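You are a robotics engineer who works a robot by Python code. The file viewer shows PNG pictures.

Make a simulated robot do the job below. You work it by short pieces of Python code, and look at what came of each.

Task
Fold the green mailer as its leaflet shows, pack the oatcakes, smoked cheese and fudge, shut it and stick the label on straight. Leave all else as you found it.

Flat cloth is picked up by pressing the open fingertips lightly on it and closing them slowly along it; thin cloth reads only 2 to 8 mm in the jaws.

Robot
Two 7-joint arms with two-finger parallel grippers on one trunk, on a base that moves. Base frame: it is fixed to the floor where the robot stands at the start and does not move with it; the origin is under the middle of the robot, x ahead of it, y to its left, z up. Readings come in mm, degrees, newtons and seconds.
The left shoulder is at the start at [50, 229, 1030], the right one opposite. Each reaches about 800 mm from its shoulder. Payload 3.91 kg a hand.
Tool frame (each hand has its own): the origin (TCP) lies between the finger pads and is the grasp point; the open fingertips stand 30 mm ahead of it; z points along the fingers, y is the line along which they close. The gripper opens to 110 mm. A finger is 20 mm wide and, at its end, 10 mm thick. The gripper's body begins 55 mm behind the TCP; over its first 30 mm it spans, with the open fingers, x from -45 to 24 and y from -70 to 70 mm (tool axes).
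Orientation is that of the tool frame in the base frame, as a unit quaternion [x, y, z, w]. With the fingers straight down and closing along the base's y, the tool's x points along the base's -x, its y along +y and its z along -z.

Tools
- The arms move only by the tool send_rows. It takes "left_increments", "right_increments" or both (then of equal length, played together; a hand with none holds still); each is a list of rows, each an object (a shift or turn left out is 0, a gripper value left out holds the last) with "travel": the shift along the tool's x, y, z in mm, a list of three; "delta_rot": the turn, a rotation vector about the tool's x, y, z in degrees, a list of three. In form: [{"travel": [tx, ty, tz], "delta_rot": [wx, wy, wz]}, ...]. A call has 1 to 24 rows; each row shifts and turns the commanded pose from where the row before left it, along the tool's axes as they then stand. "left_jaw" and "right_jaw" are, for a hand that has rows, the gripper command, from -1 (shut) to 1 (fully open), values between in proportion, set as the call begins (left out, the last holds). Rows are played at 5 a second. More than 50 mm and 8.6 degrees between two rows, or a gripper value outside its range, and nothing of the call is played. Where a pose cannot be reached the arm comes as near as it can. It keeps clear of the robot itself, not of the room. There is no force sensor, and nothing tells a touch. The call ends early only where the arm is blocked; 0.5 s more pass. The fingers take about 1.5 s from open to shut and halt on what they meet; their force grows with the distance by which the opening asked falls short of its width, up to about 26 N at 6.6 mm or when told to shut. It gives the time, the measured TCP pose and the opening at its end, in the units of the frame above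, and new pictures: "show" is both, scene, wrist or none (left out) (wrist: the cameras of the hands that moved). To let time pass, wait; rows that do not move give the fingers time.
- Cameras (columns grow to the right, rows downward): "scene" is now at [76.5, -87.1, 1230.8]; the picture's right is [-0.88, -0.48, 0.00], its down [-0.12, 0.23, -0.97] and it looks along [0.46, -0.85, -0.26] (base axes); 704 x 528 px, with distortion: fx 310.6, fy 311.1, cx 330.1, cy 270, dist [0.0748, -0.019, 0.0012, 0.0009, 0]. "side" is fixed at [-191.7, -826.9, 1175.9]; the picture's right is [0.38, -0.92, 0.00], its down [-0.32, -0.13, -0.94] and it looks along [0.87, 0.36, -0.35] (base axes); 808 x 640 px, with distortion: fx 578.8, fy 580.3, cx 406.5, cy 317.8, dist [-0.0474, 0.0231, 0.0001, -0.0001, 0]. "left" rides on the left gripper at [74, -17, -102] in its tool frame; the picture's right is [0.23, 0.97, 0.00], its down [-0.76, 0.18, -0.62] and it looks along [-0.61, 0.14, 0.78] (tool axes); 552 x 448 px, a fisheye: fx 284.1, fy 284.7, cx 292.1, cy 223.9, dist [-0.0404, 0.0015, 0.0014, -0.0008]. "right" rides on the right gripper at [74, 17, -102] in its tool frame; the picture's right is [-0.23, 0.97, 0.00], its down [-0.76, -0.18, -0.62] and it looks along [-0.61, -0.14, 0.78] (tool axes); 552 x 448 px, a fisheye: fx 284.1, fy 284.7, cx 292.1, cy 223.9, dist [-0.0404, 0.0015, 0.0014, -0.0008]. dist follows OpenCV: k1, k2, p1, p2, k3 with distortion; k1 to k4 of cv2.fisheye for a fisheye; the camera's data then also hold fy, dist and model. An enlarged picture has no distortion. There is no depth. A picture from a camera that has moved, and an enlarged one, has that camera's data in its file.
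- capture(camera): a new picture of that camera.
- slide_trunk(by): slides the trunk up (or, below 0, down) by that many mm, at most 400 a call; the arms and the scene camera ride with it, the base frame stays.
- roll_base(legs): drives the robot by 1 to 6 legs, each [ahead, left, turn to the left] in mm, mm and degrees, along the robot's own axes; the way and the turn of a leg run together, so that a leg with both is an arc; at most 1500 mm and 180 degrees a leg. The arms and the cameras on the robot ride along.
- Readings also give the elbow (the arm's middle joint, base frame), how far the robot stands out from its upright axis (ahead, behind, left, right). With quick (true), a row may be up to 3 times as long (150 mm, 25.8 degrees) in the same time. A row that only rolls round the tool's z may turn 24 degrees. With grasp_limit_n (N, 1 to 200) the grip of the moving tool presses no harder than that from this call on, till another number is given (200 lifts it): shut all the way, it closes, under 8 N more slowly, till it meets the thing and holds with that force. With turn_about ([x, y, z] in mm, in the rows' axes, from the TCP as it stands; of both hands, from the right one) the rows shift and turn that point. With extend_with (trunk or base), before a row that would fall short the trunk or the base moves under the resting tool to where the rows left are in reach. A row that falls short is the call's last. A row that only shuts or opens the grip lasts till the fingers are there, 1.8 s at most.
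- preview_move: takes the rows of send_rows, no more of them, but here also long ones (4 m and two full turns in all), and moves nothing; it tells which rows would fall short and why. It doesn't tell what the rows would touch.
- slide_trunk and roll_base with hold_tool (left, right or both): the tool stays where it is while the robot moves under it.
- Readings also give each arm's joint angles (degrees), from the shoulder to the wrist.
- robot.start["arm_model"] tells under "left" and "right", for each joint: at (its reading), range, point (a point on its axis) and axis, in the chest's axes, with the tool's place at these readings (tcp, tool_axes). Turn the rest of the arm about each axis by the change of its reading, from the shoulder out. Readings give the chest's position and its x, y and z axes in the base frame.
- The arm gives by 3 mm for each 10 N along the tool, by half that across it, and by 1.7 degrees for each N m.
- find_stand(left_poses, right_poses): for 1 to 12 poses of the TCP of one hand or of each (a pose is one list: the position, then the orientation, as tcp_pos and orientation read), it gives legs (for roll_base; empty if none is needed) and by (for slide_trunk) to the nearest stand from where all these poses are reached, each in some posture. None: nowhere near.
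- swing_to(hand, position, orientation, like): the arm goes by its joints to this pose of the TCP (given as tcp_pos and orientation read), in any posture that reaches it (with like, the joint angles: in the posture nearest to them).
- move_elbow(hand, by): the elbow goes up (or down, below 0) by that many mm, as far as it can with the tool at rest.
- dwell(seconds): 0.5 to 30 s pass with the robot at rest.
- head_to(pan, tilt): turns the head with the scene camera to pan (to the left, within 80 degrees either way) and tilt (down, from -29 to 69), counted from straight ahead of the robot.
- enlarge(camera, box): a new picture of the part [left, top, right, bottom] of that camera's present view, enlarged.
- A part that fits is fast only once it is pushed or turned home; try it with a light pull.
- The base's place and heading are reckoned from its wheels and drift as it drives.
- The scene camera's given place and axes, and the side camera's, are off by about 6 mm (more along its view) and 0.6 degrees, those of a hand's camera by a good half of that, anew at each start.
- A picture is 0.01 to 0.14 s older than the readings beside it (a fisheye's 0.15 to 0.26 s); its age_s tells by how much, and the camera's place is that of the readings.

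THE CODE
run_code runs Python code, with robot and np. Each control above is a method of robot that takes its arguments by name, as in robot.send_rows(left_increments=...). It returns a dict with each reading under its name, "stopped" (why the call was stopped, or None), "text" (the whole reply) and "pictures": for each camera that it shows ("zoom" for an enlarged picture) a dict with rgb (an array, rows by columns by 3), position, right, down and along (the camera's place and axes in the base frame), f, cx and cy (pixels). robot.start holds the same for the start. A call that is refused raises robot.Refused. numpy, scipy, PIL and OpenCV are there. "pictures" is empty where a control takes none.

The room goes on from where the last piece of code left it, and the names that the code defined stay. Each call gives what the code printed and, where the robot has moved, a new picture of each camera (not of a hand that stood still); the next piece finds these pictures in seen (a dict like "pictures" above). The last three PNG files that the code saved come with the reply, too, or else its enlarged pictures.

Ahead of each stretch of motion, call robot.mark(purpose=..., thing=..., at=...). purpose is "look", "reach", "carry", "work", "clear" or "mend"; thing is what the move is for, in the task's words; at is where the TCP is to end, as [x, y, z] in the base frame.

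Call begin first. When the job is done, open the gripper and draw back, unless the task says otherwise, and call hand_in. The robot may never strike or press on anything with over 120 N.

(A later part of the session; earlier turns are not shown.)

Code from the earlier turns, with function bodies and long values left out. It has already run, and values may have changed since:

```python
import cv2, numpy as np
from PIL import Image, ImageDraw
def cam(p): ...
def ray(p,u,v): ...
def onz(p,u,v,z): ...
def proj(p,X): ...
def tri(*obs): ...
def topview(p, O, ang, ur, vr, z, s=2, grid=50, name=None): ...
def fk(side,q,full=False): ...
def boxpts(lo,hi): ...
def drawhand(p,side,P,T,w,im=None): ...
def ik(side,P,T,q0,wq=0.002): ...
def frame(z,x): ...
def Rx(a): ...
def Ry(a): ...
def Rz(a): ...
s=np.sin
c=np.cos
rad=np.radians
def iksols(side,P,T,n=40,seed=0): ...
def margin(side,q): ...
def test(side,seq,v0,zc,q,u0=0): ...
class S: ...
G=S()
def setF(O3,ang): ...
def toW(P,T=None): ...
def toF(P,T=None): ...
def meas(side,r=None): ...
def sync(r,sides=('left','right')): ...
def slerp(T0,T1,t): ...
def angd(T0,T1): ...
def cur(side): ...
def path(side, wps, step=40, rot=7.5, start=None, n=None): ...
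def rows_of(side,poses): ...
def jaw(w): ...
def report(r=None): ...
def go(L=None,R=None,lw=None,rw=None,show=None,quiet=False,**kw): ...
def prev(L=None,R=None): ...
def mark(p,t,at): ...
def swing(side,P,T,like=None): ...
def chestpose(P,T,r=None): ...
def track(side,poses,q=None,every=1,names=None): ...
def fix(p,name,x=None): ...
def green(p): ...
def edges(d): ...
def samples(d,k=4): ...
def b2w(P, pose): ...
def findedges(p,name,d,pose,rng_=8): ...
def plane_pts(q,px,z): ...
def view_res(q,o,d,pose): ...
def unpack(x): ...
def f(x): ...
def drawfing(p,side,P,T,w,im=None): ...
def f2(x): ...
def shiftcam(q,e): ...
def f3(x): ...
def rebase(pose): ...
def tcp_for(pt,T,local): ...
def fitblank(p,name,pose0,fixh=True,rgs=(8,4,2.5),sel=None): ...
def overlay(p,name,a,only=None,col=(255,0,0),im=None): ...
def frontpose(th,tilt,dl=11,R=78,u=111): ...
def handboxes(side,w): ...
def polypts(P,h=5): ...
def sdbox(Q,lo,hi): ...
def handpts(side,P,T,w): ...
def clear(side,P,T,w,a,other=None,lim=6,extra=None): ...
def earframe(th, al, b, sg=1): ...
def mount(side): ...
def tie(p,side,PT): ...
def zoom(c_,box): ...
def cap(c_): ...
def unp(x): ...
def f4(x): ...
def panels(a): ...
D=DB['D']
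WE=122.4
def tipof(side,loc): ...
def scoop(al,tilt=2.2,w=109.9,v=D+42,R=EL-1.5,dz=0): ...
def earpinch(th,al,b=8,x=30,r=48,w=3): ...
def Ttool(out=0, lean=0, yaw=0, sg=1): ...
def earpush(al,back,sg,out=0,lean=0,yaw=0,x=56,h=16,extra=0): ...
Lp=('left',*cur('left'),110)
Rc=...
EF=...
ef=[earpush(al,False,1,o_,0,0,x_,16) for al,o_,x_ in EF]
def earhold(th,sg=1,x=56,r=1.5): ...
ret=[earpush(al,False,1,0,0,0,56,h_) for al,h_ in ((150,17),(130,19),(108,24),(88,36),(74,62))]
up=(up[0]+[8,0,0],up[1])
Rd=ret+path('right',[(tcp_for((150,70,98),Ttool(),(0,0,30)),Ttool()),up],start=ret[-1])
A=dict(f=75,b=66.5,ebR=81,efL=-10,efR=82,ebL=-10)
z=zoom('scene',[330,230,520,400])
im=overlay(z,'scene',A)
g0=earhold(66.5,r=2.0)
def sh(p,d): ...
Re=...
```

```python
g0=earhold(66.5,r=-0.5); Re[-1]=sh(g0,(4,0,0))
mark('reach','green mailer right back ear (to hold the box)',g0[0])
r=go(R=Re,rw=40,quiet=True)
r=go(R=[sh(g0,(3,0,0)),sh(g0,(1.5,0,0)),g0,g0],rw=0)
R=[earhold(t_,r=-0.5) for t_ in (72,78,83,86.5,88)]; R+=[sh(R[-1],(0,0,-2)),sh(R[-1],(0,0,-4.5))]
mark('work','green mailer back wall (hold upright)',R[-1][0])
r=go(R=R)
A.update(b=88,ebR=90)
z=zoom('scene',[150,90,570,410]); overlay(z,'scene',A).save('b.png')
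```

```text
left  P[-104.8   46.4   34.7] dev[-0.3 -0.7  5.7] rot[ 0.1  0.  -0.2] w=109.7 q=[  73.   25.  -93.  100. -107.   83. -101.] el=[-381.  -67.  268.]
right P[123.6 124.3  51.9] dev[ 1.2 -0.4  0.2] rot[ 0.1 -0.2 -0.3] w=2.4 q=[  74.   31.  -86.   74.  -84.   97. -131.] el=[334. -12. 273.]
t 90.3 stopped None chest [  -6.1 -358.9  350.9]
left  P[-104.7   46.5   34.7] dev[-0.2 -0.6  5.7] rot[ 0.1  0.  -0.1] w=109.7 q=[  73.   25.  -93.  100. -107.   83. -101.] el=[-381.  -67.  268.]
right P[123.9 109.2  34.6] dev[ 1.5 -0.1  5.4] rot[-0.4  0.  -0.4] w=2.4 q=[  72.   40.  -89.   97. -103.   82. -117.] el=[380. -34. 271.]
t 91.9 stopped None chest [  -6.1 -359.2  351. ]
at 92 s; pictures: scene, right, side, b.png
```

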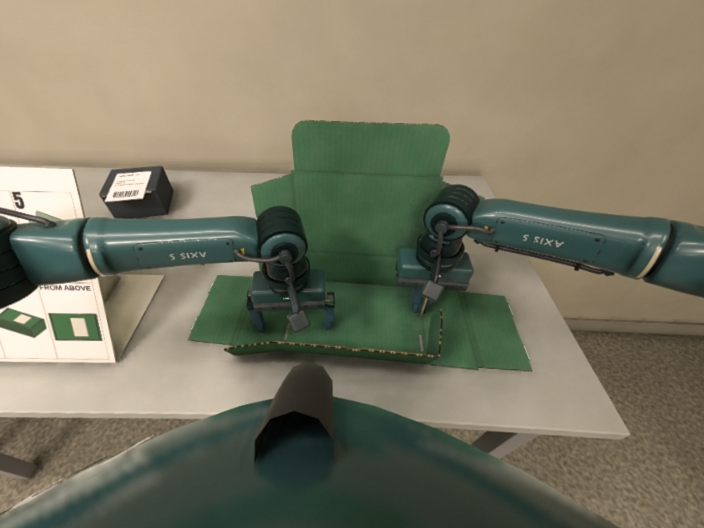

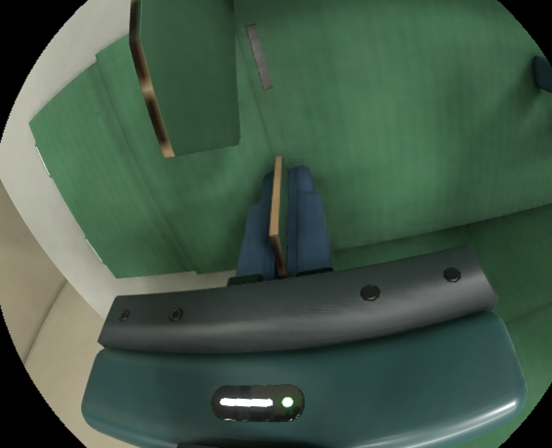

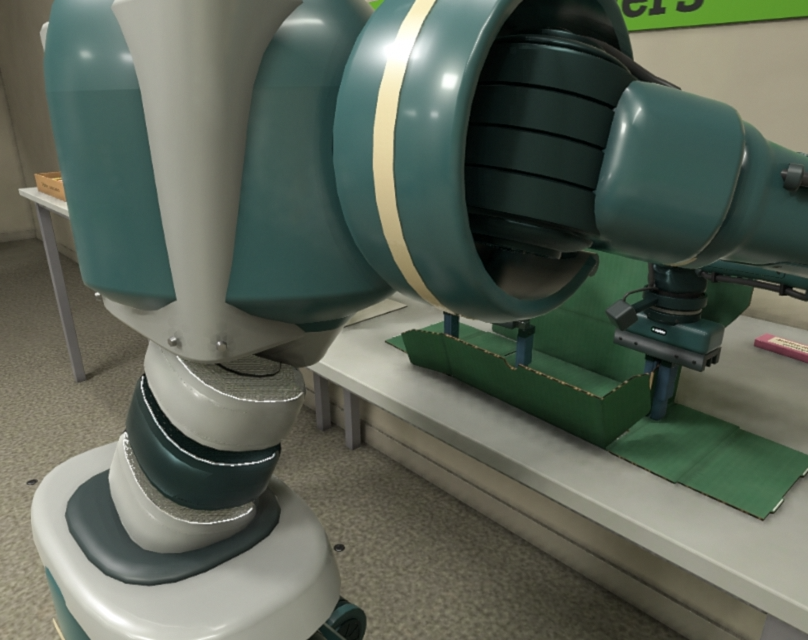

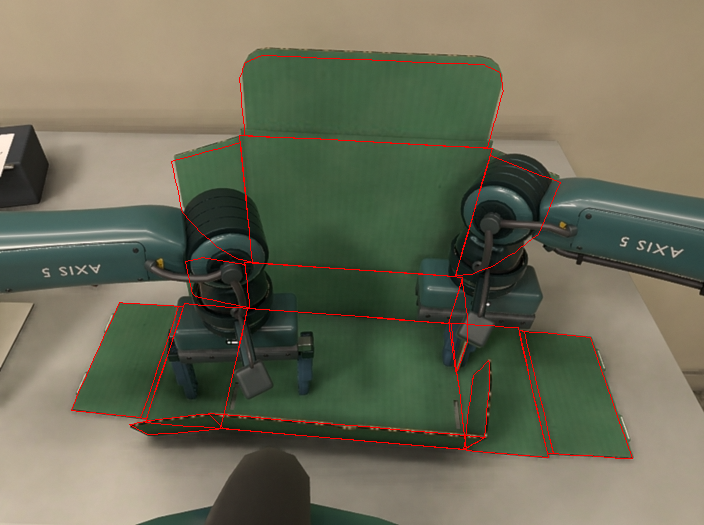

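```python
def oldF(p): return toW(Rz(8.1)@(np.array(p,float)-[21.9,20.7,0]))
LF=[oldF(p) for p in ((-368,34,1),(-365,199,256),(-800,199,256),(-800,34,1))]
LFpts=np.vstack([polypts(np.array(LF),10),polypts(np.array([oldF(p) for p in ((-368,34,2),(-351,222,2),(-790,222,2),(-800,34,2))]),15)])
CH=polypts(np.array([oldF(p) for p in ((-379,300,16),(-282,250,16),(-258,292,16),(-355,342,16))]),8)
def statics(): return {'leaflet':toF(LFpts),'cheese':toF(CH)}
def armcheck(side,poses,obs=None,q=None,every=1,rad_=52):
    q=np.array(G.last[side+'_joint angles']) if q is None else q; A_=np.array(G.last['chest axes']); c0=np.array(G.last['chest position']); obs=obs or statics()
    for i,(P,T) in enumerate(poses):
        q,e=ik(side,*chestpose(P,T),q,0.02); pts=toF(fk(side,q,True)[2]@A_+c0)
        seg=np.vstack([np.linspace(pts[1],pts[3],12),np.linspace(pts[3],pts[5],12)])
        dm={k:round(float(np.sqrt(((seg[:,None]-X[None])**2).sum(-1)).min()-rad_)) for k,X in obs.items()}
        if i%every==0 or i==len(poses)-1 or e>2 or min(dm.values())<15: print(i,'err',round(e,1),q.round(0),'m',round(margin(side,q)),'el',pts[3].round(0),dm)
    return q
Rp=('right',*cur('right'),3)
PL,TLc=cur('left')
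Tm=Ttool(14,0,0,-1); stf=earpush(-40,False,-1,14,0,0,70,18)
La=path('left',[(PL+[0,0,16],TLc,10),(tcp_for((-190,42,20),Tm,(0,0,30)),Tm,25),(tcp_for((-222,10,19),Tm,(0,0,30)),Tm),(tcp_for((-220,-50,18),Tm,(0,0,30)),Tm),stf])
A=dict(f=72,b=86,ebR=90,efL=-10,efR=81,ebL=-10)
ws=[110,110,95,80,65,50,35,20,5]+[0]*20
for (P,T),w in zip(La,ws): print(P.round(0),clear('left',P,T,w,A,Rp,lim=8,extra=statics()))
ef=[earpush(al,False,-1,o_*.7,0,0,x_,16) for al,o_,x_ in EF[:-1]]+[earpush(164,False,-1,0,0,0,56,16)]
ret=[earpush(al,False,-1,o_,0,0,56,17) for al,o_ in ((150,0),(130,2),(108,6),(86,10),(66,14))]
Tm2=Ttool(31,0,0,-1); stb=earpush(-30,True,-1,31,0,0,72,24)
Lb=path('left',[(tcp_for((-205,95,22),Ttool(24,0,0,-1),(0,0,30)),Ttool(24,0,0,-1)),(tcp_for((-222,160,24),Tm2,(0,0,30)),Tm2),(tcp_for((-218,205,24),Tm2,(0,0,30)),Tm2),stb],start=ret[-1])
A2=dict(A,efL=81)
for P,T in Lb: print(P.round(0),clear('left',P,T,0,A2,Rp,lim=8,extra=statics()))
EBL=[(-15,31,0,68,24),(3,31,1,66,23),(22,30,4,62,22),(42,27,8,58,20),(62,22,12,56,19),(82,17,14,56,18),(102,12,16,56,17),(122,6,18,56,17),(139,2,19,56,17),(152,0,20,56,17),(163,0,20,56,17)]
def ebl(al,o_,l_,x_,h_): return sh(earpush(al,True,-1,o_,l_,0,x_,h_),(0,-3,0))
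eb=[ebl(*e) for e in EBL]
for e,(P,T) in zip(EBL,eb): print(e[0],P.round(0),clear('left',P,T,0,dict(A2,ebL=max(e[0],-10)),Rp,lim=8,extra=statics()))
armcheck('left',La+ef+ret+Lb+eb,every=4)
```

```text
[-105.   47.   37.] f-/base:3 f+/oL:3 f+/table:6.2 f-/table:6.2
[-105.   47.   45.] 
[-128.   46.   46.] 
[-151.   45.   47.] f+/oL:7
[-174.   43.   48.] f+/oL:8 f+/sL:7 f+/iL:7
[-197.   42.   49.] f+/iL:8
[-213.   26.   49.] 
[-229.   10.   48.] 
[-228.  -20.   48.] 
[-227.  -50.   47.] 
[-200.  -55.   47.] 
[-173.  -60.   47.] 
[-192.   68.   48.] 
[-217.   95.   49.] 
[-227.  128.   50.] 
[-237.  160.   50.] 
[-235.  182.   50.] 
[-233.  205.   50.] 
[-213.  211.   50.] 
[-193.  217.   50.] 
-15 [-200.  196.   50.] f+/ebL:4 f-/ebL:4 F+/ebL:3 F-/ebL:2 rail/dL:4 body/dL:5
3 [-204.  173.   49.] f+/ebL:-1 f-/ebL:-2 F+/ebL:3 F-/ebL:-4
22 [-200.  153.   48.] f+/ebL:3 f-/ebL:-0 F+/ebL:6 F-/ebL:-0 rail/dL:5 body/dL:4
42 [-189.  134.   46.] f+/ebL:6 f-/ebL:0 F-/ebL:1
62 [-173.  117.   46.] f-/ebL:1 F-/ebL:2
82 [-151.  104.   46.] f-/ebL:0 F-/ebL:3
102 [-130.   99.   45.] f-/ebL:1 F-/ebL:5
122 [-109.  100.   45.] rail/efL:7 f-/ebL:1 F-/ebL:5
139 [-91. 107.  45.] f+/ebL:7 f-/ebL:1 F-/ebL:7
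152 [-80. 115.  45.] f+/ebL:6 f-/ebL:1
163 [-73. 125.  45.] f+/ebL:4 f-/ebL:1
0 err 0.0 [  73.   26.  -92.  101. -107.   83. -101.] m 32 el [-380.  -67.  267.] {'leaflet': 109, 'cheese': 263}
4 err 0.0 [  71.   43.  -88.  108. -101.   74. -119.] m 36 el [-456. -123.  275.] {'leaflet': 100, 'cheese': 237}
8 err 0.0 [  68.   60.  -88.  121. -101.   69. -125.] m 23 el [-511. -197.  286.] {'leaflet': 110, 'cheese': 251}
12 err 0.0 [  67.   54.  -89.  125. -106.   70. -115.] m 19 el [-494. -173.  273.] {'leaflet': 132, 'cheese': 272}
16 err 0.0 [  71.   41.  -89.  108. -103.   77. -118.] m 36 el [-447. -115.  272.] {'leaflet': 105, 'cheese': 245}
20 err 0.0 [  74.   23.  -92.  101. -106.   85. -107.] m 30 el [-370.  -62.  269.] {'leaflet': 110, 'cheese': 270}
24 err 0.0 [  73.   26.  -91.  101. -106.   83. -109.] m 32 el [-381.  -68.  269.] {'leaflet': 110, 'cheese': 266}
28 err 0.0 [  68.   46.  -84.  101.  -94.   69. -133.] m 39 el [-468. -139.  267.] {'leaflet': 71, 'cheese': 202}
30 err 0.0 [  66.   44.  -78.   83.  -82.   69. -153.] m 19 el [-460. -133.  259.] {'leaflet': 12, 'cheese': 159}
31 err 0.0 [  66.   40.  -75.   71.  -77.   72. -162.] m 10 el [-443. -118.  254.] {'leaflet': -9, 'cheese': 146}
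32 err 0.0 [  67.   35.  -75.   63.  -77.   73. -165.] m 7 el [-424. -101.  254.] {'leaflet': -8, 'cheese': 145}
33 err 0.0 [  69.   30.  -75.   54.  -76.   75. -169.] m 3 el [-402.  -84.  256.] {'leaflet': -3, 'cheese': 145}
34 err 0.0 [  69.   27.  -75.   53.  -77.   74. -167.] m 5 el [-389.  -76.  256.] {'leaflet': 11, 'cheese': 145}
36 err 0.0 [  68.   30.  -76.   60.  -78.   72. -163.] m 9 el [-400.  -84.  253.] {'leaflet': 16, 'cheese': 147}
37 err 0.0 [  67.   35.  -76.   70.  -79.   70. -159.] m 13 el [-424. -102.  251.] {'leaflet': 12, 'cheese': 146}
40 err 0.0 [  65.   43.  -81.   98. -103.   60. -130.] m 42 el [-456. -131.  254.] {'leaflet': 68, 'cheese': 194}
44 err 0.0 [  70.   24.  -90.  100. -127.   78. -106.] m 37 el [-374.  -69.  254.] {'leaflet': 106, 'cheese': 261}
46 err 0.0 [  71.   19.  -90.   94. -127.   79. -107.] m 36 el [-348.  -57.  255.] {'leaflet': 107, 'cheese': 261}
at 92 s; pictures: none, as the robot has not moved
```

```python
def tp(p,out=0,lean=0,yaw=0,sg=-1): T=Ttool(out,lean,yaw,sg); return tcp_for(p,T,(0,0,30)),T
YW=-10
stb=earpush(-28,True,-1,24,0,YW,78,24)
Lb=path('left',[tp((-205,95,22),14,0,YW/2),tp((-226,150,24),17,0,YW),tp((-224,200,24),18,0,YW),stb],start=ret[-1])
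for P,T in Lb: print(P.round(0),clear('left',P,T,0,A2,Rp,lim=8,extra=statics()))
EBL=[(-13,26,0,73,24,YW),(3,27,1,71,23,YW),(22,28,6,66,22,YW),(42,25,10,60,20,-6),(62,20,13,56,19,-3),(82,15,15,56,18,0),(102,10,17,56,17,0),(122,5,18,56,17,0),(139,2,19,56,17,0),(152,0,20,56,17,0),(163,0,20,56,17,0)]
def ebl(al,o_,l_,x_,h_,y_=0): return sh(earpush(al,True,-1,o_,l_,y_,x_,h_),(0,-3,0))
eb=[ebl(*e) for e in EBL]
for e,(P,T) in zip(EBL[:5],eb): print(e[0],P.round(0),clear('left',P,T,0,dict(A2,ebL=max(e[0],-10)),Rp,lim=8,extra=statics()))
armcheck('left',ret+Lb+eb,every=3)
prev(L=La+ef)
```

```text
[-189.   68.   49.] 
[-212.   95.   51.] 
[-224.  122.   52.] 
[-235.  150.   53.] 
[-234.  175.   53.] 
[-233.  200.   53.] 
[-215.  209.   52.] 
[-196.  218.   51.] 
-13 [-204.  195.   51.] f+/ebL:3 f-/ebL:3 F+/ebL:3 F-/ebL:2 rail/dL:5 body/dL:5
3 [-208.  173.   50.] f+/ebL:-1 f-/ebL:-1 F+/ebL:5 F-/ebL:-2 rail/dL:5 body/dL:5
22 [-203.  151.   48.] f+/ebL:3 f-/ebL:1 F+/ebL:6 F-/ebL:-0 rail/dL:8 body/dL:8
42 [-190.  132.   47.] f+/ebL:6 f-/ebL:0 F-/ebL:0
62 [-172.  116.   46.] f-/ebL:1 F-/ebL:1
0 err 0.0 [  74.   22.  -93.  102. -106.   85. -105.] m 30 el [-364.  -58.  271.] {'leaflet': 112, 'cheese': 274}
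3 err 0.0 [  72.   37.  -89.  105. -102.   75. -118.] m 39 el [-433. -102.  270.] {'leaflet': 103, 'cheese': 245}
6 err 0.0 [  71.   44.  -85.   95.  -94.   73. -131.] m 41 el [-459. -125.  276.] {'leaflet': 61, 'cheese': 196}
9 err 0.0 [  72.   35.  -82.   70.  -87.   75. -143.] m 29 el [-422.  -93.  273.] {'leaflet': 23, 'cheese': 170}
12 err 0.0 [  72.   24.  -79.   53.  -83.   75. -152.] m 20 el [-371.  -63.  265.] {'leaflet': 38, 'cheese': 161}
15 err 0.0 [  66.   41.  -78.   83.  -86.   63. -139.] m 33 el [-448. -123.  254.] {'leaflet': 26, 'cheese': 158}
18 err 0.0 [  67.   40.  -85.  104. -115.   65. -118.] m 40 el [-443. -117.  256.] {'leaflet': 93, 'cheese': 227}
21 err 0.0 [  71.   24.  -90.  100. -126.   78. -106.] m 37 el [-374.  -68.  255.] {'leaflet': 106, 'cheese': 261}
23 err 0.0 [  72.   19.  -91.   94. -127.   79. -107.] m 36 el [-348.  -56.  256.] {'leaflet': 107, 'cheese': 261}
every row is in reach
at 92 s; pictures: scene, side
```

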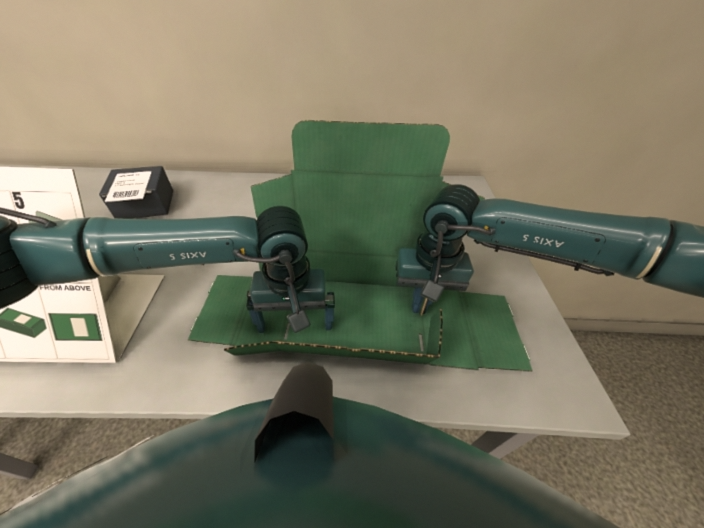

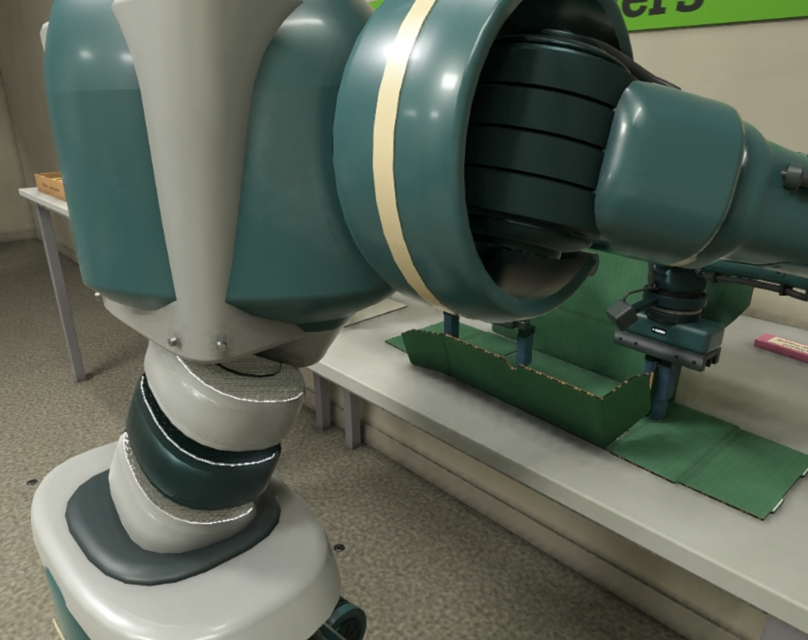

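```python
mark('reach','green mailer left front ear',La[-1][0])
r=go(L=La,lw=0,quiet=True)
mark('work','green mailer left front ear',ef[-1][0])
r=go(L=ef)
z=zoom('scene',[170,230,400,400]); overlay(z,'scene',dict(A,efL=162)).save('a.png')
mark('reach','green mailer left back ear',Lb[0][0])
r=go(L=ret+Lb[:2])
sc=zoom('scene',[170,190,590,420]); po=fitblank(sc,'scene',(0,0,0,3.8),sel=lambda u,v:3<v<162)
z=zoom('scene',[150,90,570,410]); overlay(z,'scene',dict(A2,u=po[0],v=po[1],yaw=po[2])).save('b.png')
```

```text
left  P[-72.5  25.   46.4] dev[-0.1 -0.3  0.4] rot[-0.   0.1 -0.2] w=0.2 q=[  73.   21.  -92.  103. -108.   86. -102.] el=[-359.  -57.  265.]
right P[120.8 109.6  34.6] dev[-1.6  0.2  5.4] rot[-0.1 -0.  -0.3] w=2.4 q=[  72.   40.  -89.   97. -103.   82. -117.] el=[379. -33. 274.]
t 97.5 stopped None chest [  -6.3 -358.4  351.3]
left  P[-210.7   94.6   49.3] dev[ 1.6 -0.4 -1.8] rot[-0.1 -0.4 -0.1] w=0.2 q=[  70.   43.  -83.   95.  -95.   74. -131.] el=[-460. -127.  267.]
right P[120.8 109.7  34.6] dev[-1.6  0.3  5.4] rot[-0.1 -0.  -0.3] w=2.4 q=[  72.   40.  -89.   97. -103.   82. -117.] el=[377. -32. 276.]
t 100.0 stopped None chest [  -6.4 -358.6  351.3]
scene 69 [-0.8  0.4  0.2  3.8] 0.22
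at 100 s; pictures: scene, left, side, a.png, b.png
```

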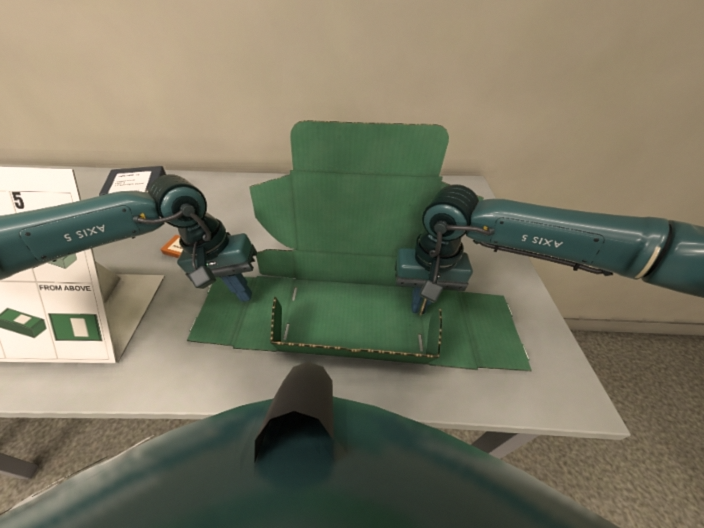

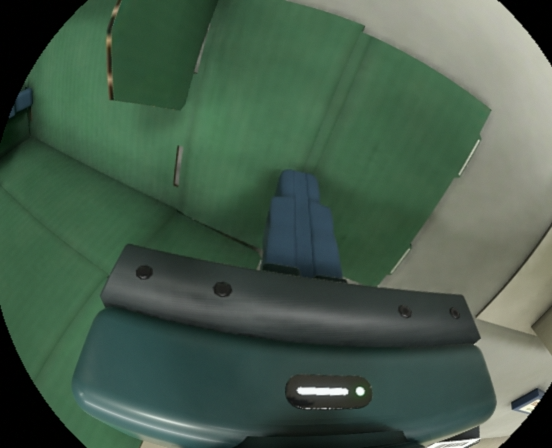

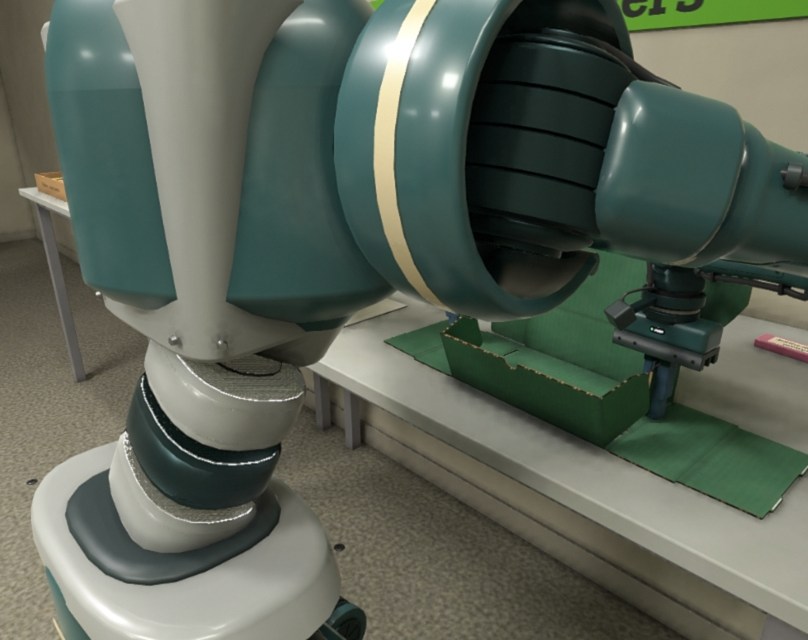

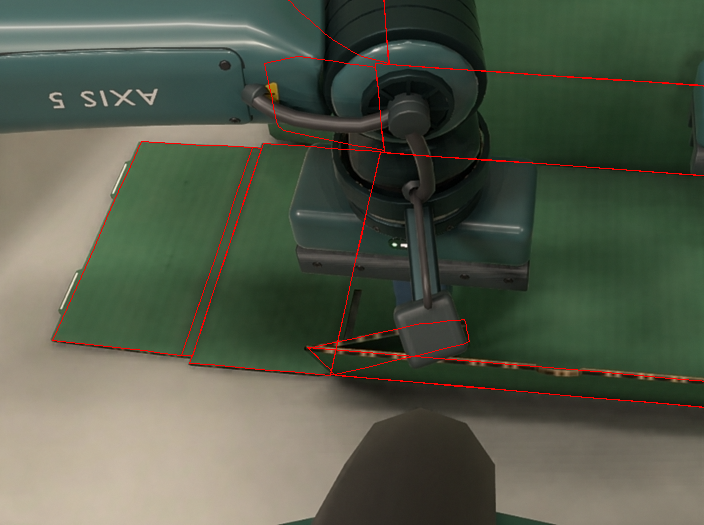

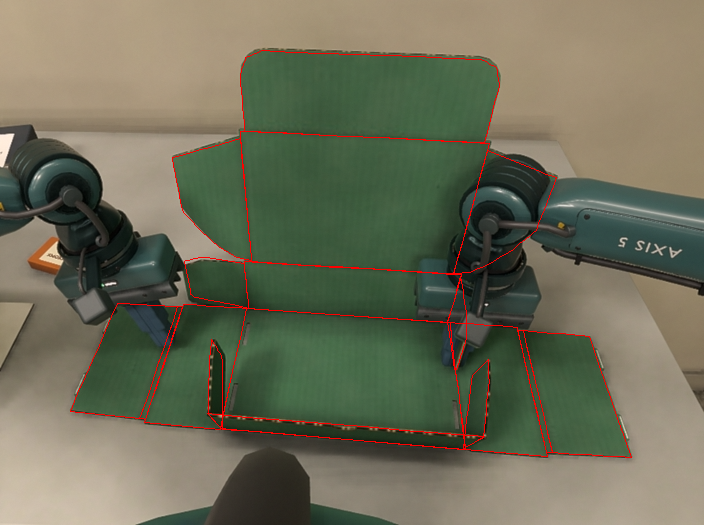

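```python
rebase(po)
mark('reach','green mailer left back ear',Lb[-1][0])
prev(L=Lb[2:]+eb)
r=go(L=Lb[2:],quiet=True); print(toF(r['left_elbow']))
mark('work','green mailer left back ear',eb[-1][0])
r=go(L=eb)
z=zoom('scene',[170,200,400,370]); overlay(z,'scene',dict(A2,ebL=162)).save('a.png')
ret2=[ebl(al,o_,l_,56,18) for al,o_,l_ in ((150,0,19),(130,2,17),(108,4,13),(86,5,9),(66,5,5))]
mark('clear','green mailer left back ear',ret2[-1][0])
r=go(L=ret2+[tp((-195,105,22),4,1)])
z=zoom('scene',[150,90,570,410]); overlay(z,'scene',dict(A2,ebL=81)).save('b.png')
```

```text
every row is in reach
[-372.66  -62.28  261.8 ]
left  P[-71.9 125.7  42.4] dev[ 1.   0.4 -2.8] rot[-0.1  0.1  0.1] w=0.2 q=[  73.   19.  -92.   94. -126.   78. -105.] el=[-345.  -53.  257.]
right P[123.7 109.2  34.5] dev[0.  0.7 5.3] rot[-0.1 -0.  -0.2] w=2.4 q=[  72.   40.  -89.   97. -103.   82. -117.] el=[379. -33. 277.]
t 104.2 stopped None chest [  -8.  -358.1  350.1]
left  P[-196.4  104.4   50.3] dev[ 0.7 -0.1 -1.6] rot[ 0.1 -0.1 -0. ] w=0.2 q=[  73.   37.  -87.   94. -102.   80. -128.] el=[-434.  -96.  275.]
right P[123.7 109.2  34.5] dev[0.  0.7 5.3] rot[-0.1 -0.  -0.2] w=2.4 q=[  72.   40.  -89.   97. -103.   82. -117.] el=[379. -33. 277.]
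t 105.9 stopped None chest [  -7.9 -358.2  350.1]
at 106 s; pictures: scene, left, side, a.png, b.png
```

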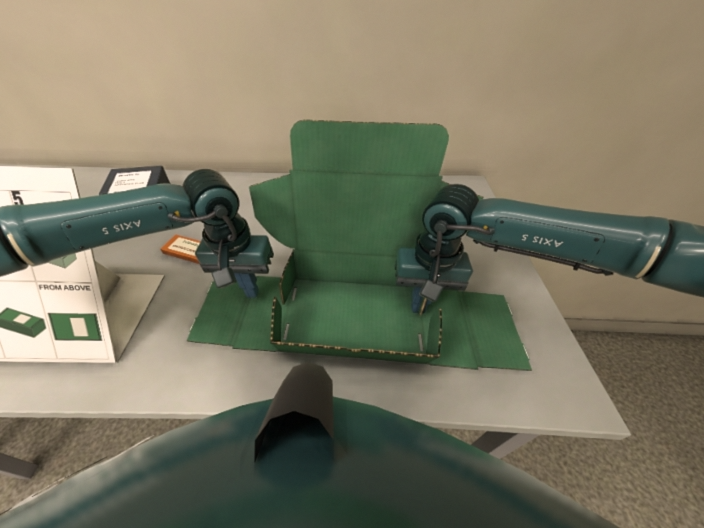

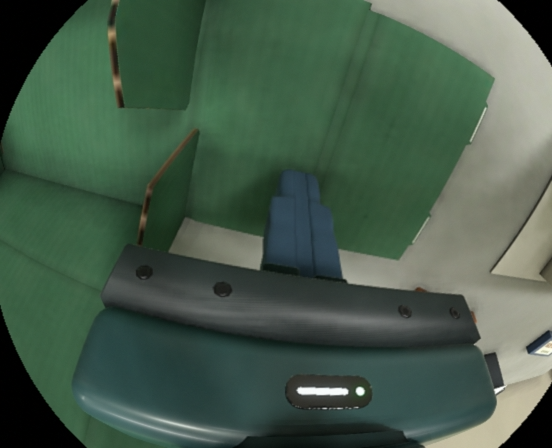

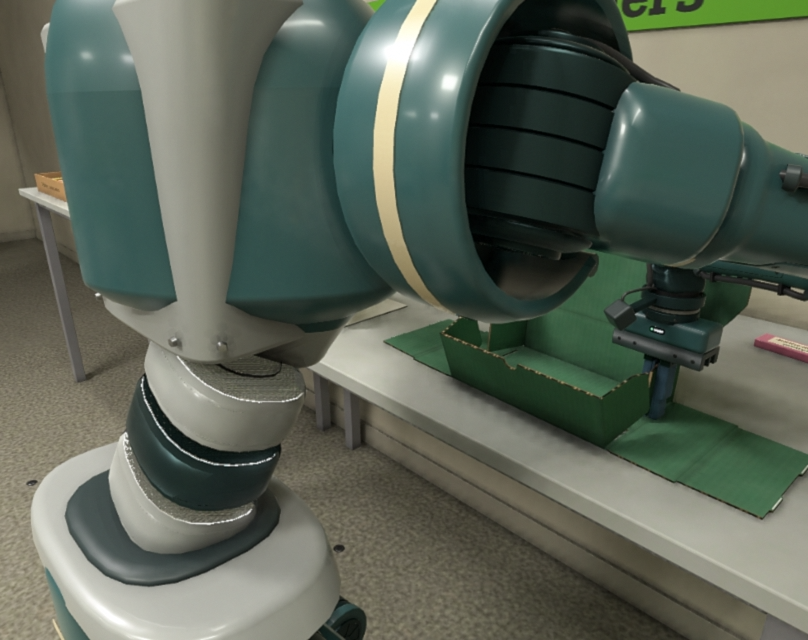

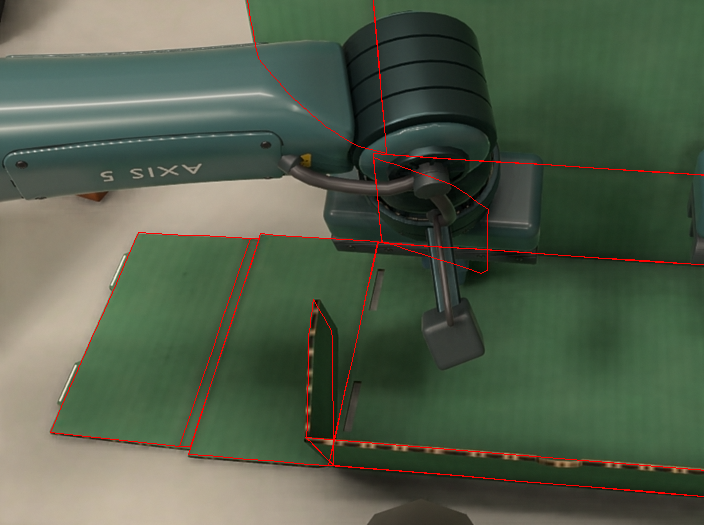

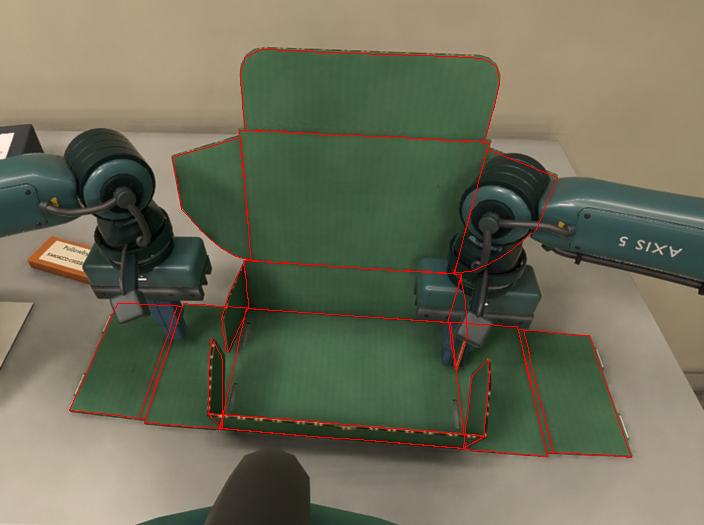

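```python
sync(G.last,('left',))
def sp_(sg,which,x,h,tilt,w,v=86,lean=0):
    T=Ttool(tilt,lean,0,sg); y=(-sg if which=='o' else sg)*w/2
    return tcp_for((sg*x,v,h),T,(0,y,30)),T
def tips(side):
    sg=1 if side=='right' else -1; w=G.last[side+'_gripper_width']
    o=tipof(side,(0,-sg*w/2,30)); i=tipof(side,(0,sg*w/2,30)); print('outer tip',o.round(1),'inner tip',i.round(1))
def edgeS(a,ph,d=76.5,n=0):
    # point on the inner wall (d from the spine, n toward its outer face), in (x,h)
    a1,a2,b=rad(a),rad(a+ph/2),rad(a+ph)
    return np.array([125.2+80.2*c(a1)+6.2*c(a2)+d*c(b)+n*s(b),2.3+80.2*s(a1)+6.2*s(a2)+d*s(b)-n*c(b)])
L=path('left',[sp_(-1,'o',280,20,2.2,110),(*sp_(-1,'o',293,12,2.2,110),10),(*sp_(-1,'o',293,0.6,2.2,110),3)])
A2.update(ebL=81)
for P,T in L[::2]: print(P.round(0),clear('left',P,T,110,A2,Rp,lim=8,extra=statics()))
mark('reach','green mailer left side wall',L[-1][0])
r=go(L=L,lw=110); tips('left')
pl=fitblank(cap('left'),'left',(0,0,0,3.8),sel=lambda u,v:3<v<162)
z=zoom('left',[340,150,480,290]); im=overlay(z,'left',A2); drawfing(fix(z,'left'),'left',*meas('left'),110,im).save('a.png')
z=zoom('scene',[170,270,260,350]); im=overlay(z,'scene',A2); drawfing(fix(z,'scene'),'left',*meas('left'),110,im).save('b.png')
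```

```text
[-226.   86.   52.] 
[-239.   86.   44.] 
[-239.   86.   38.] f-/oL:7 f+/iL:5 f+/table:5.1
[-239.   86.   33.] f-/oL:1 f+/iL:3 f+/table:-0.6 f-/table:4.0
left  P[-239.4   86.    32.7] dev[-0.2 -0.   0. ] rot[ 0.1 -0.1  0.1] w=110.0 q=[  72.   43.  -88.   97. -103.   80. -131.] el=[-460. -120.  274.]
right P[123.7 109.2  34.5] dev[0.  0.7 5.3] rot[-0.1 -0.  -0.2] w=2.4 q=[  72.   40.  -89.   97. -103.   82. -117.] el=[379. -33. 277.]
t 107.5 stopped None chest [  -7.9 -358.3  350.2]
outer tip [-293.1   85.9    0.5] inner tip [-183.2   86.1    5. ]
left 15 [ 2.3 -1.1 -0.   3.8] 0.2
at 108 s; pictures: scene, left, side, a.png, b.png
```

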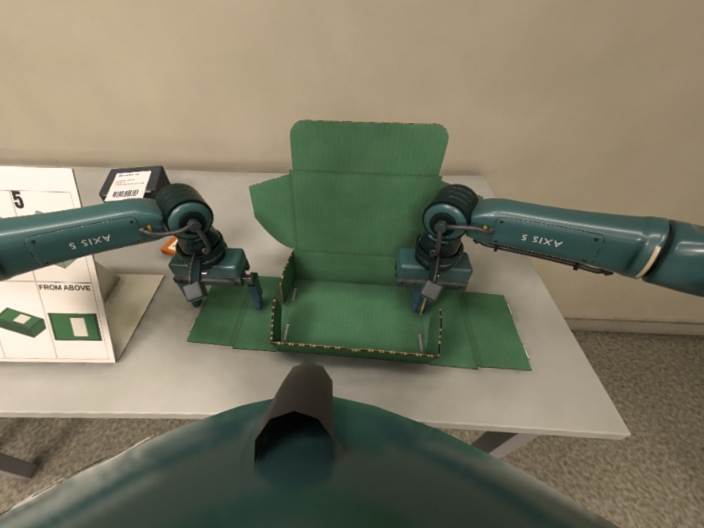

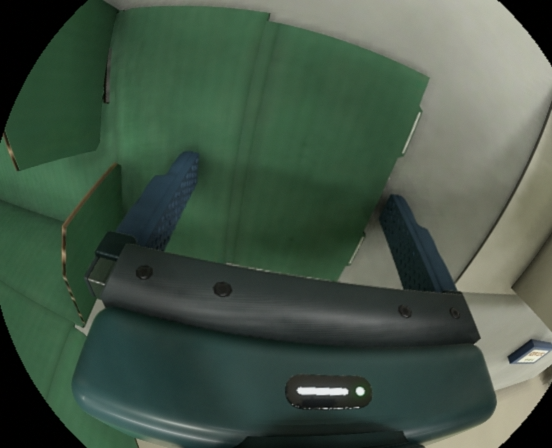

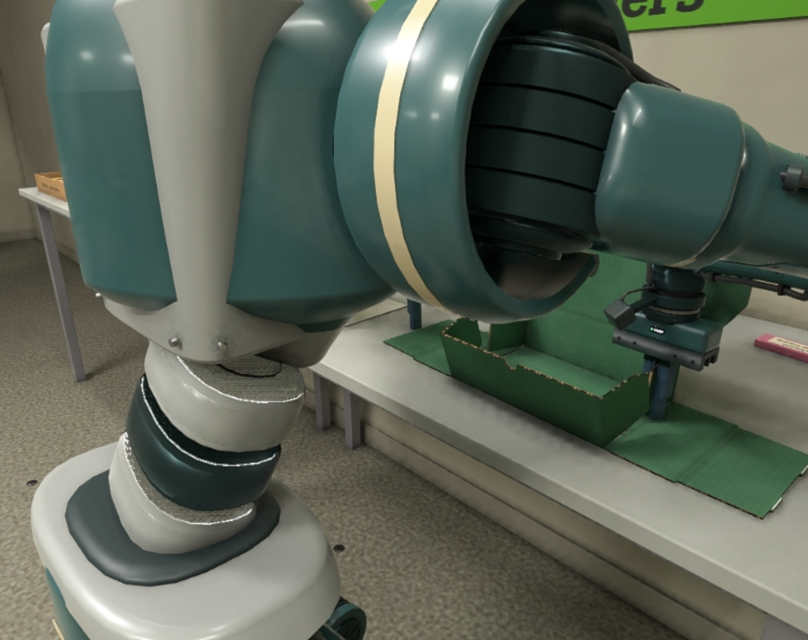

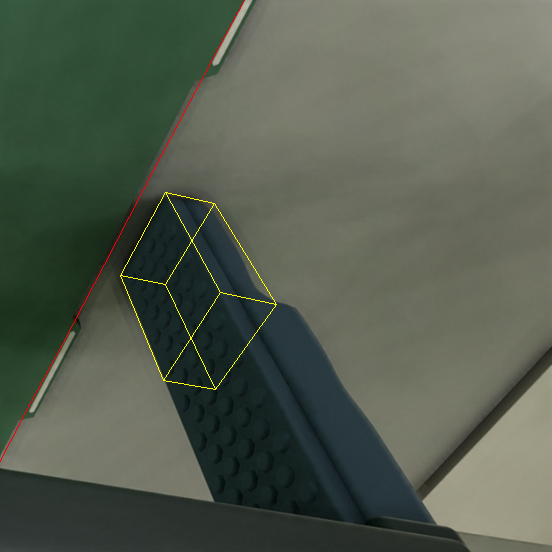

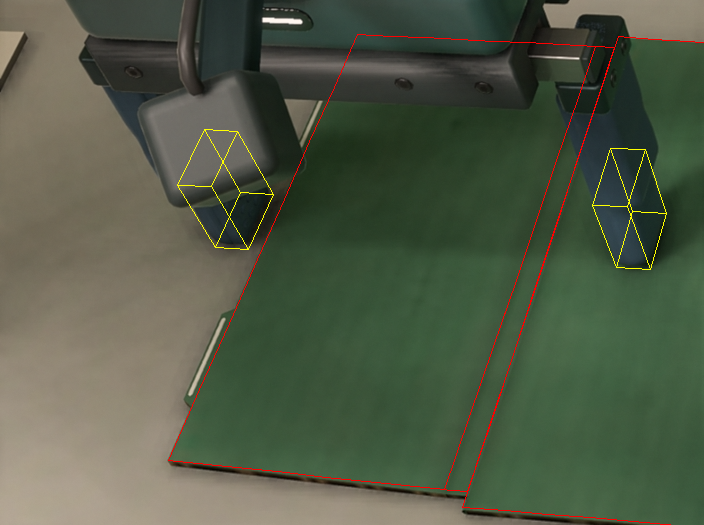

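```python
L=[sp_(-1,'o',290,0,2.5,110),sp_(-1,'o',287,0,2.5,110),sp_(-1,'o',285,0,2.5,110),sp_(-1,'o',283.8,0.8,2.5,110),sp_(-1,'o',283.3,3,2.5,110),sp_(-1,'o',283,7,2.5,110)]
mark('work','green mailer left side wall',L[-1][0])
r=go(L=L); tips('left')
z=zoom('side',[380,290,470,365]); Image.fromarray(z['rgb']).save('a.png')
z=zoom('scene',[170,280,280,370]); Image.fromarray(z['rgb']).save('b.png')
```

```text
left  P[-233.5   85.2   38.3] dev[-4.1 -0.8 -1.1] rot[0.1 1.  0.3] w=110.1 q=[  72.   42.  -88.   97. -103.   81. -129.] el=[-456. -114.  277.]
right P[123.7 109.2  34.5] dev[0.  0.7 5.3] rot[-0.1 -0.  -0.2] w=2.4 q=[  72.   40.  -89.   97. -103.   82. -117.] el=[380. -37. 276.]
t 109.1 stopped None chest [  -8.5 -358.3  350.1]
outer tip [-287.7   85.     6.9] inner tip [-177.6   85.5    9.8]
at 109 s; pictures: scene, left, side, a.png, b.png
```

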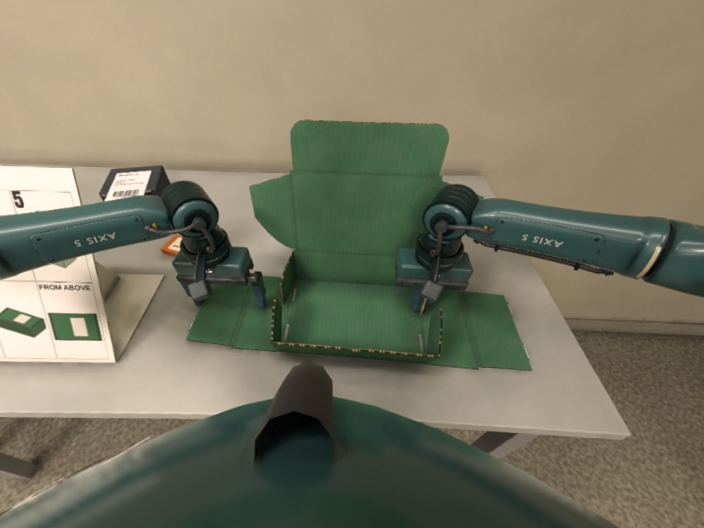

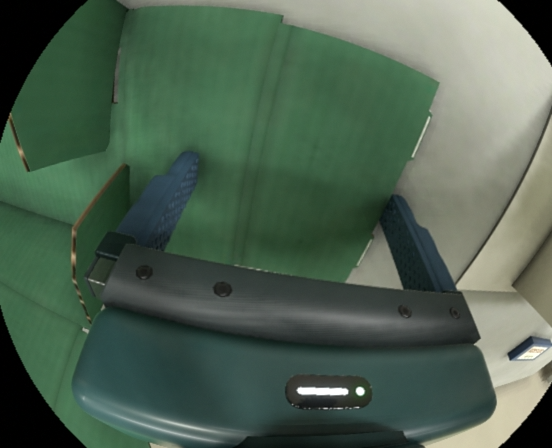

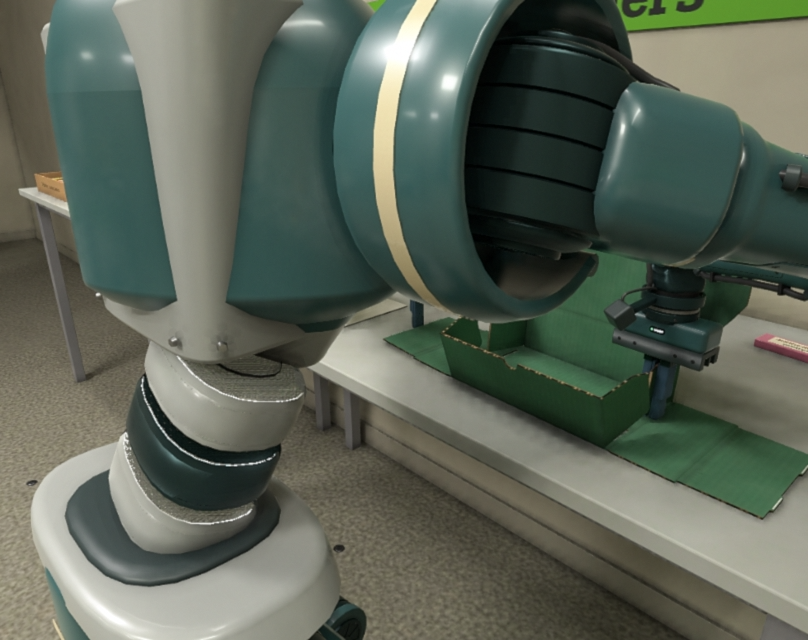

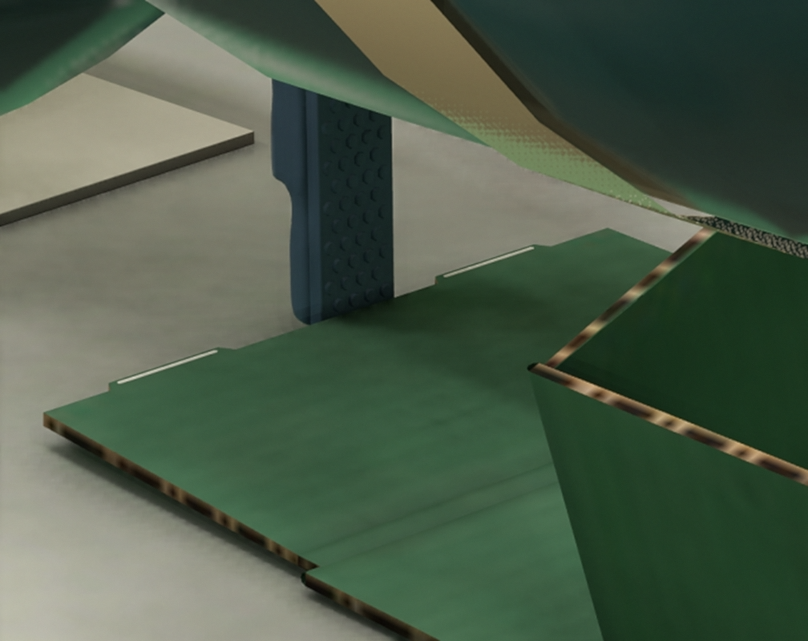

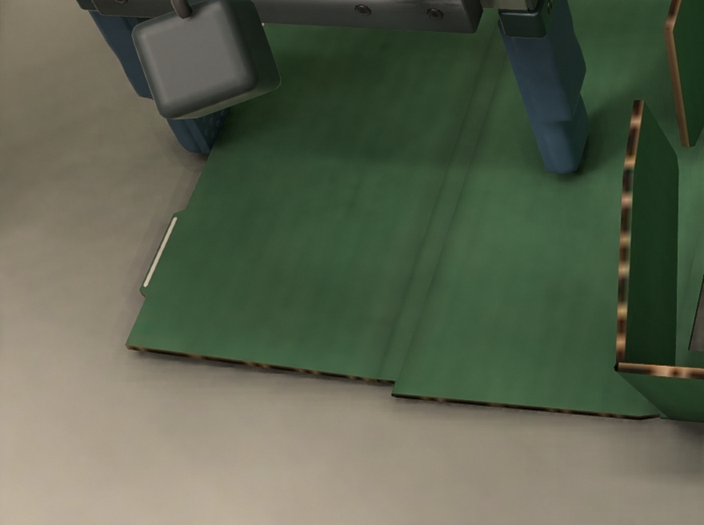

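```python
L=[sp_(-1,'o',*edgeS(0,ph,73,1),tl,110) for ph,tl in ((7,2.5),(11,3.5),(16,5.5),(22,8.5),(28,12),(34,16),(40,21),(45,26))]
L+=[sp_(-1,'o',*edgeS(0,49,68,2),30,110),sp_(-1,'o',*edgeS(4,48,61,2),31,110),sp_(-1,'o',*edgeS(10,45,56,1.5),31,110)]
for P,T in L[2::2]: print(P.round(0),clear('left',P,T,110,dict(A2,sL=22,iL=22),Rp,lim=8,extra=statics()))
LB=[sp_(-1,'o',x,h,tl,110) for x,h,tl in ((222,86,33),(200,107,36),(175,122,39),(148,129,42),(122,128,45),(103,121,45),(93,111,45))]
for P,T in LB: print(P.round(0),clear('left',P,T,110,dict(A2),Rp,lim=8,extra=statics()))
armcheck('left',L+LB,every=3); prev(L=L+LB)
```

```text
[-230.   86.   57.] 
[-229.   86.   78.] 
[-227.   86.   98.] f+/iL:3
[-225.   86.  108.] f+/iL:-6
[-211.   86.  119.] 
[-192.   86.  141.] 
[-173.   86.  164.] 
[-151.   86.  180.] 
[-127.   86.  188.] 
[-104.   86.  188.] 
[-85.  86. 181.] 
[-75.  86. 171.] 
0 err 0.0 [  72.   43.  -87.   98. -103.   81. -130.] m 34 el [-456. -117.  277.] {'leaflet': 71, 'cheese': 204}
3 err 0.0 [  73.   46.  -84.   99.  -97.   79. -132.] m 36 el [-468. -127.  283.] {'leaflet': 70, 'cheese': 218}
6 err 0.0 [  71.   50.  -78.   99.  -86.   75. -139.] m 33 el [-484. -147.  285.] {'leaflet': 57, 'cheese': 228}
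9 err 0.0 [  68.   52.  -74.   98.  -78.   71. -145.] m 27 el [-491. -159.  279.] {'leaflet': 43, 'cheese': 225}
12 err 0.0 [  72.   49.  -72.  101.  -75.   71. -138.] m 34 el [-480. -141.  287.] {'leaflet': 78, 'cheese': 269}
15 err 0.0 [  71.   42.  -70.  102.  -73.   65. -134.] m 38 el [-456. -117.  277.] {'leaflet': 97, 'cheese': 280}
17 err 0.0 [  70.   38.  -72.  101.  -76.   62. -131.] m 41 el [-439. -104.  269.] {'leaflet': 99, 'cheese': 271}
every row is in reach
at 109 s; pictures: scene, side
```

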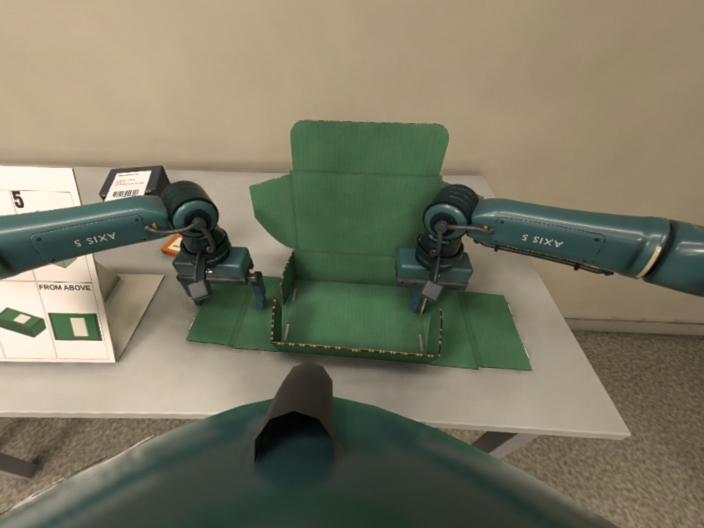

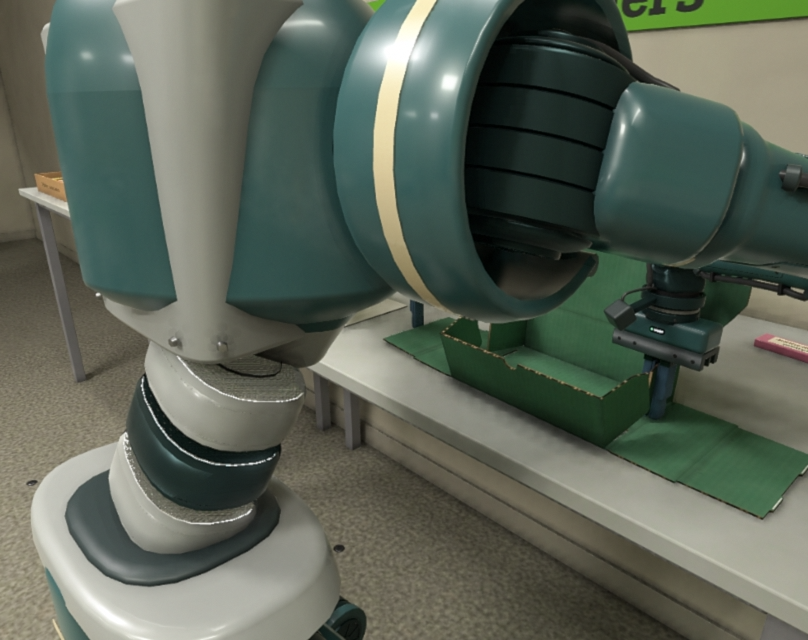

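```python
mark('work','green mailer left side wall',L[-1][0])
r=go(L=L); tips('left')
def show3(A,sbox=(380,220,560,362),cbox=(170,190,400,380),hand='left'):
    z=zoom('side',sbox); overlay(z,'side',A).save('a.png')
    z=zoom('scene',cbox); overlay(z,'scene',A).save('b.png')
    z=cap(hand); overlay(z,hand,A).resize((828,672)).save('c.png')
show3(dict(A2,oL=15,sL=18,iL=18))
```

```text
left  P[-215.4   85.9  123.3] dev[-4.4 -0.1  4.7] rot[-0.   2.   0.6] w=110.1 q=[  70.   52.  -74.   99.  -80.   73. -142.] el=[-488. -154.  286.]
right P[124.2 109.2  34.5] dev[0.5 0.7 5.3] rot[-0.1 -0.  -0.3] w=2.4 q=[  72.   40.  -89.   97. -103.   82. -117.] el=[378. -35. 274.]
t 111.6 stopped None chest [  -9.  -360.4  349.5]
outer tip [-249.    85.5   70.4] inner tip [-152.7   86.5  123.7]
at 112 s; pictures: scene, left, side, a.png, b.png, c.png
```

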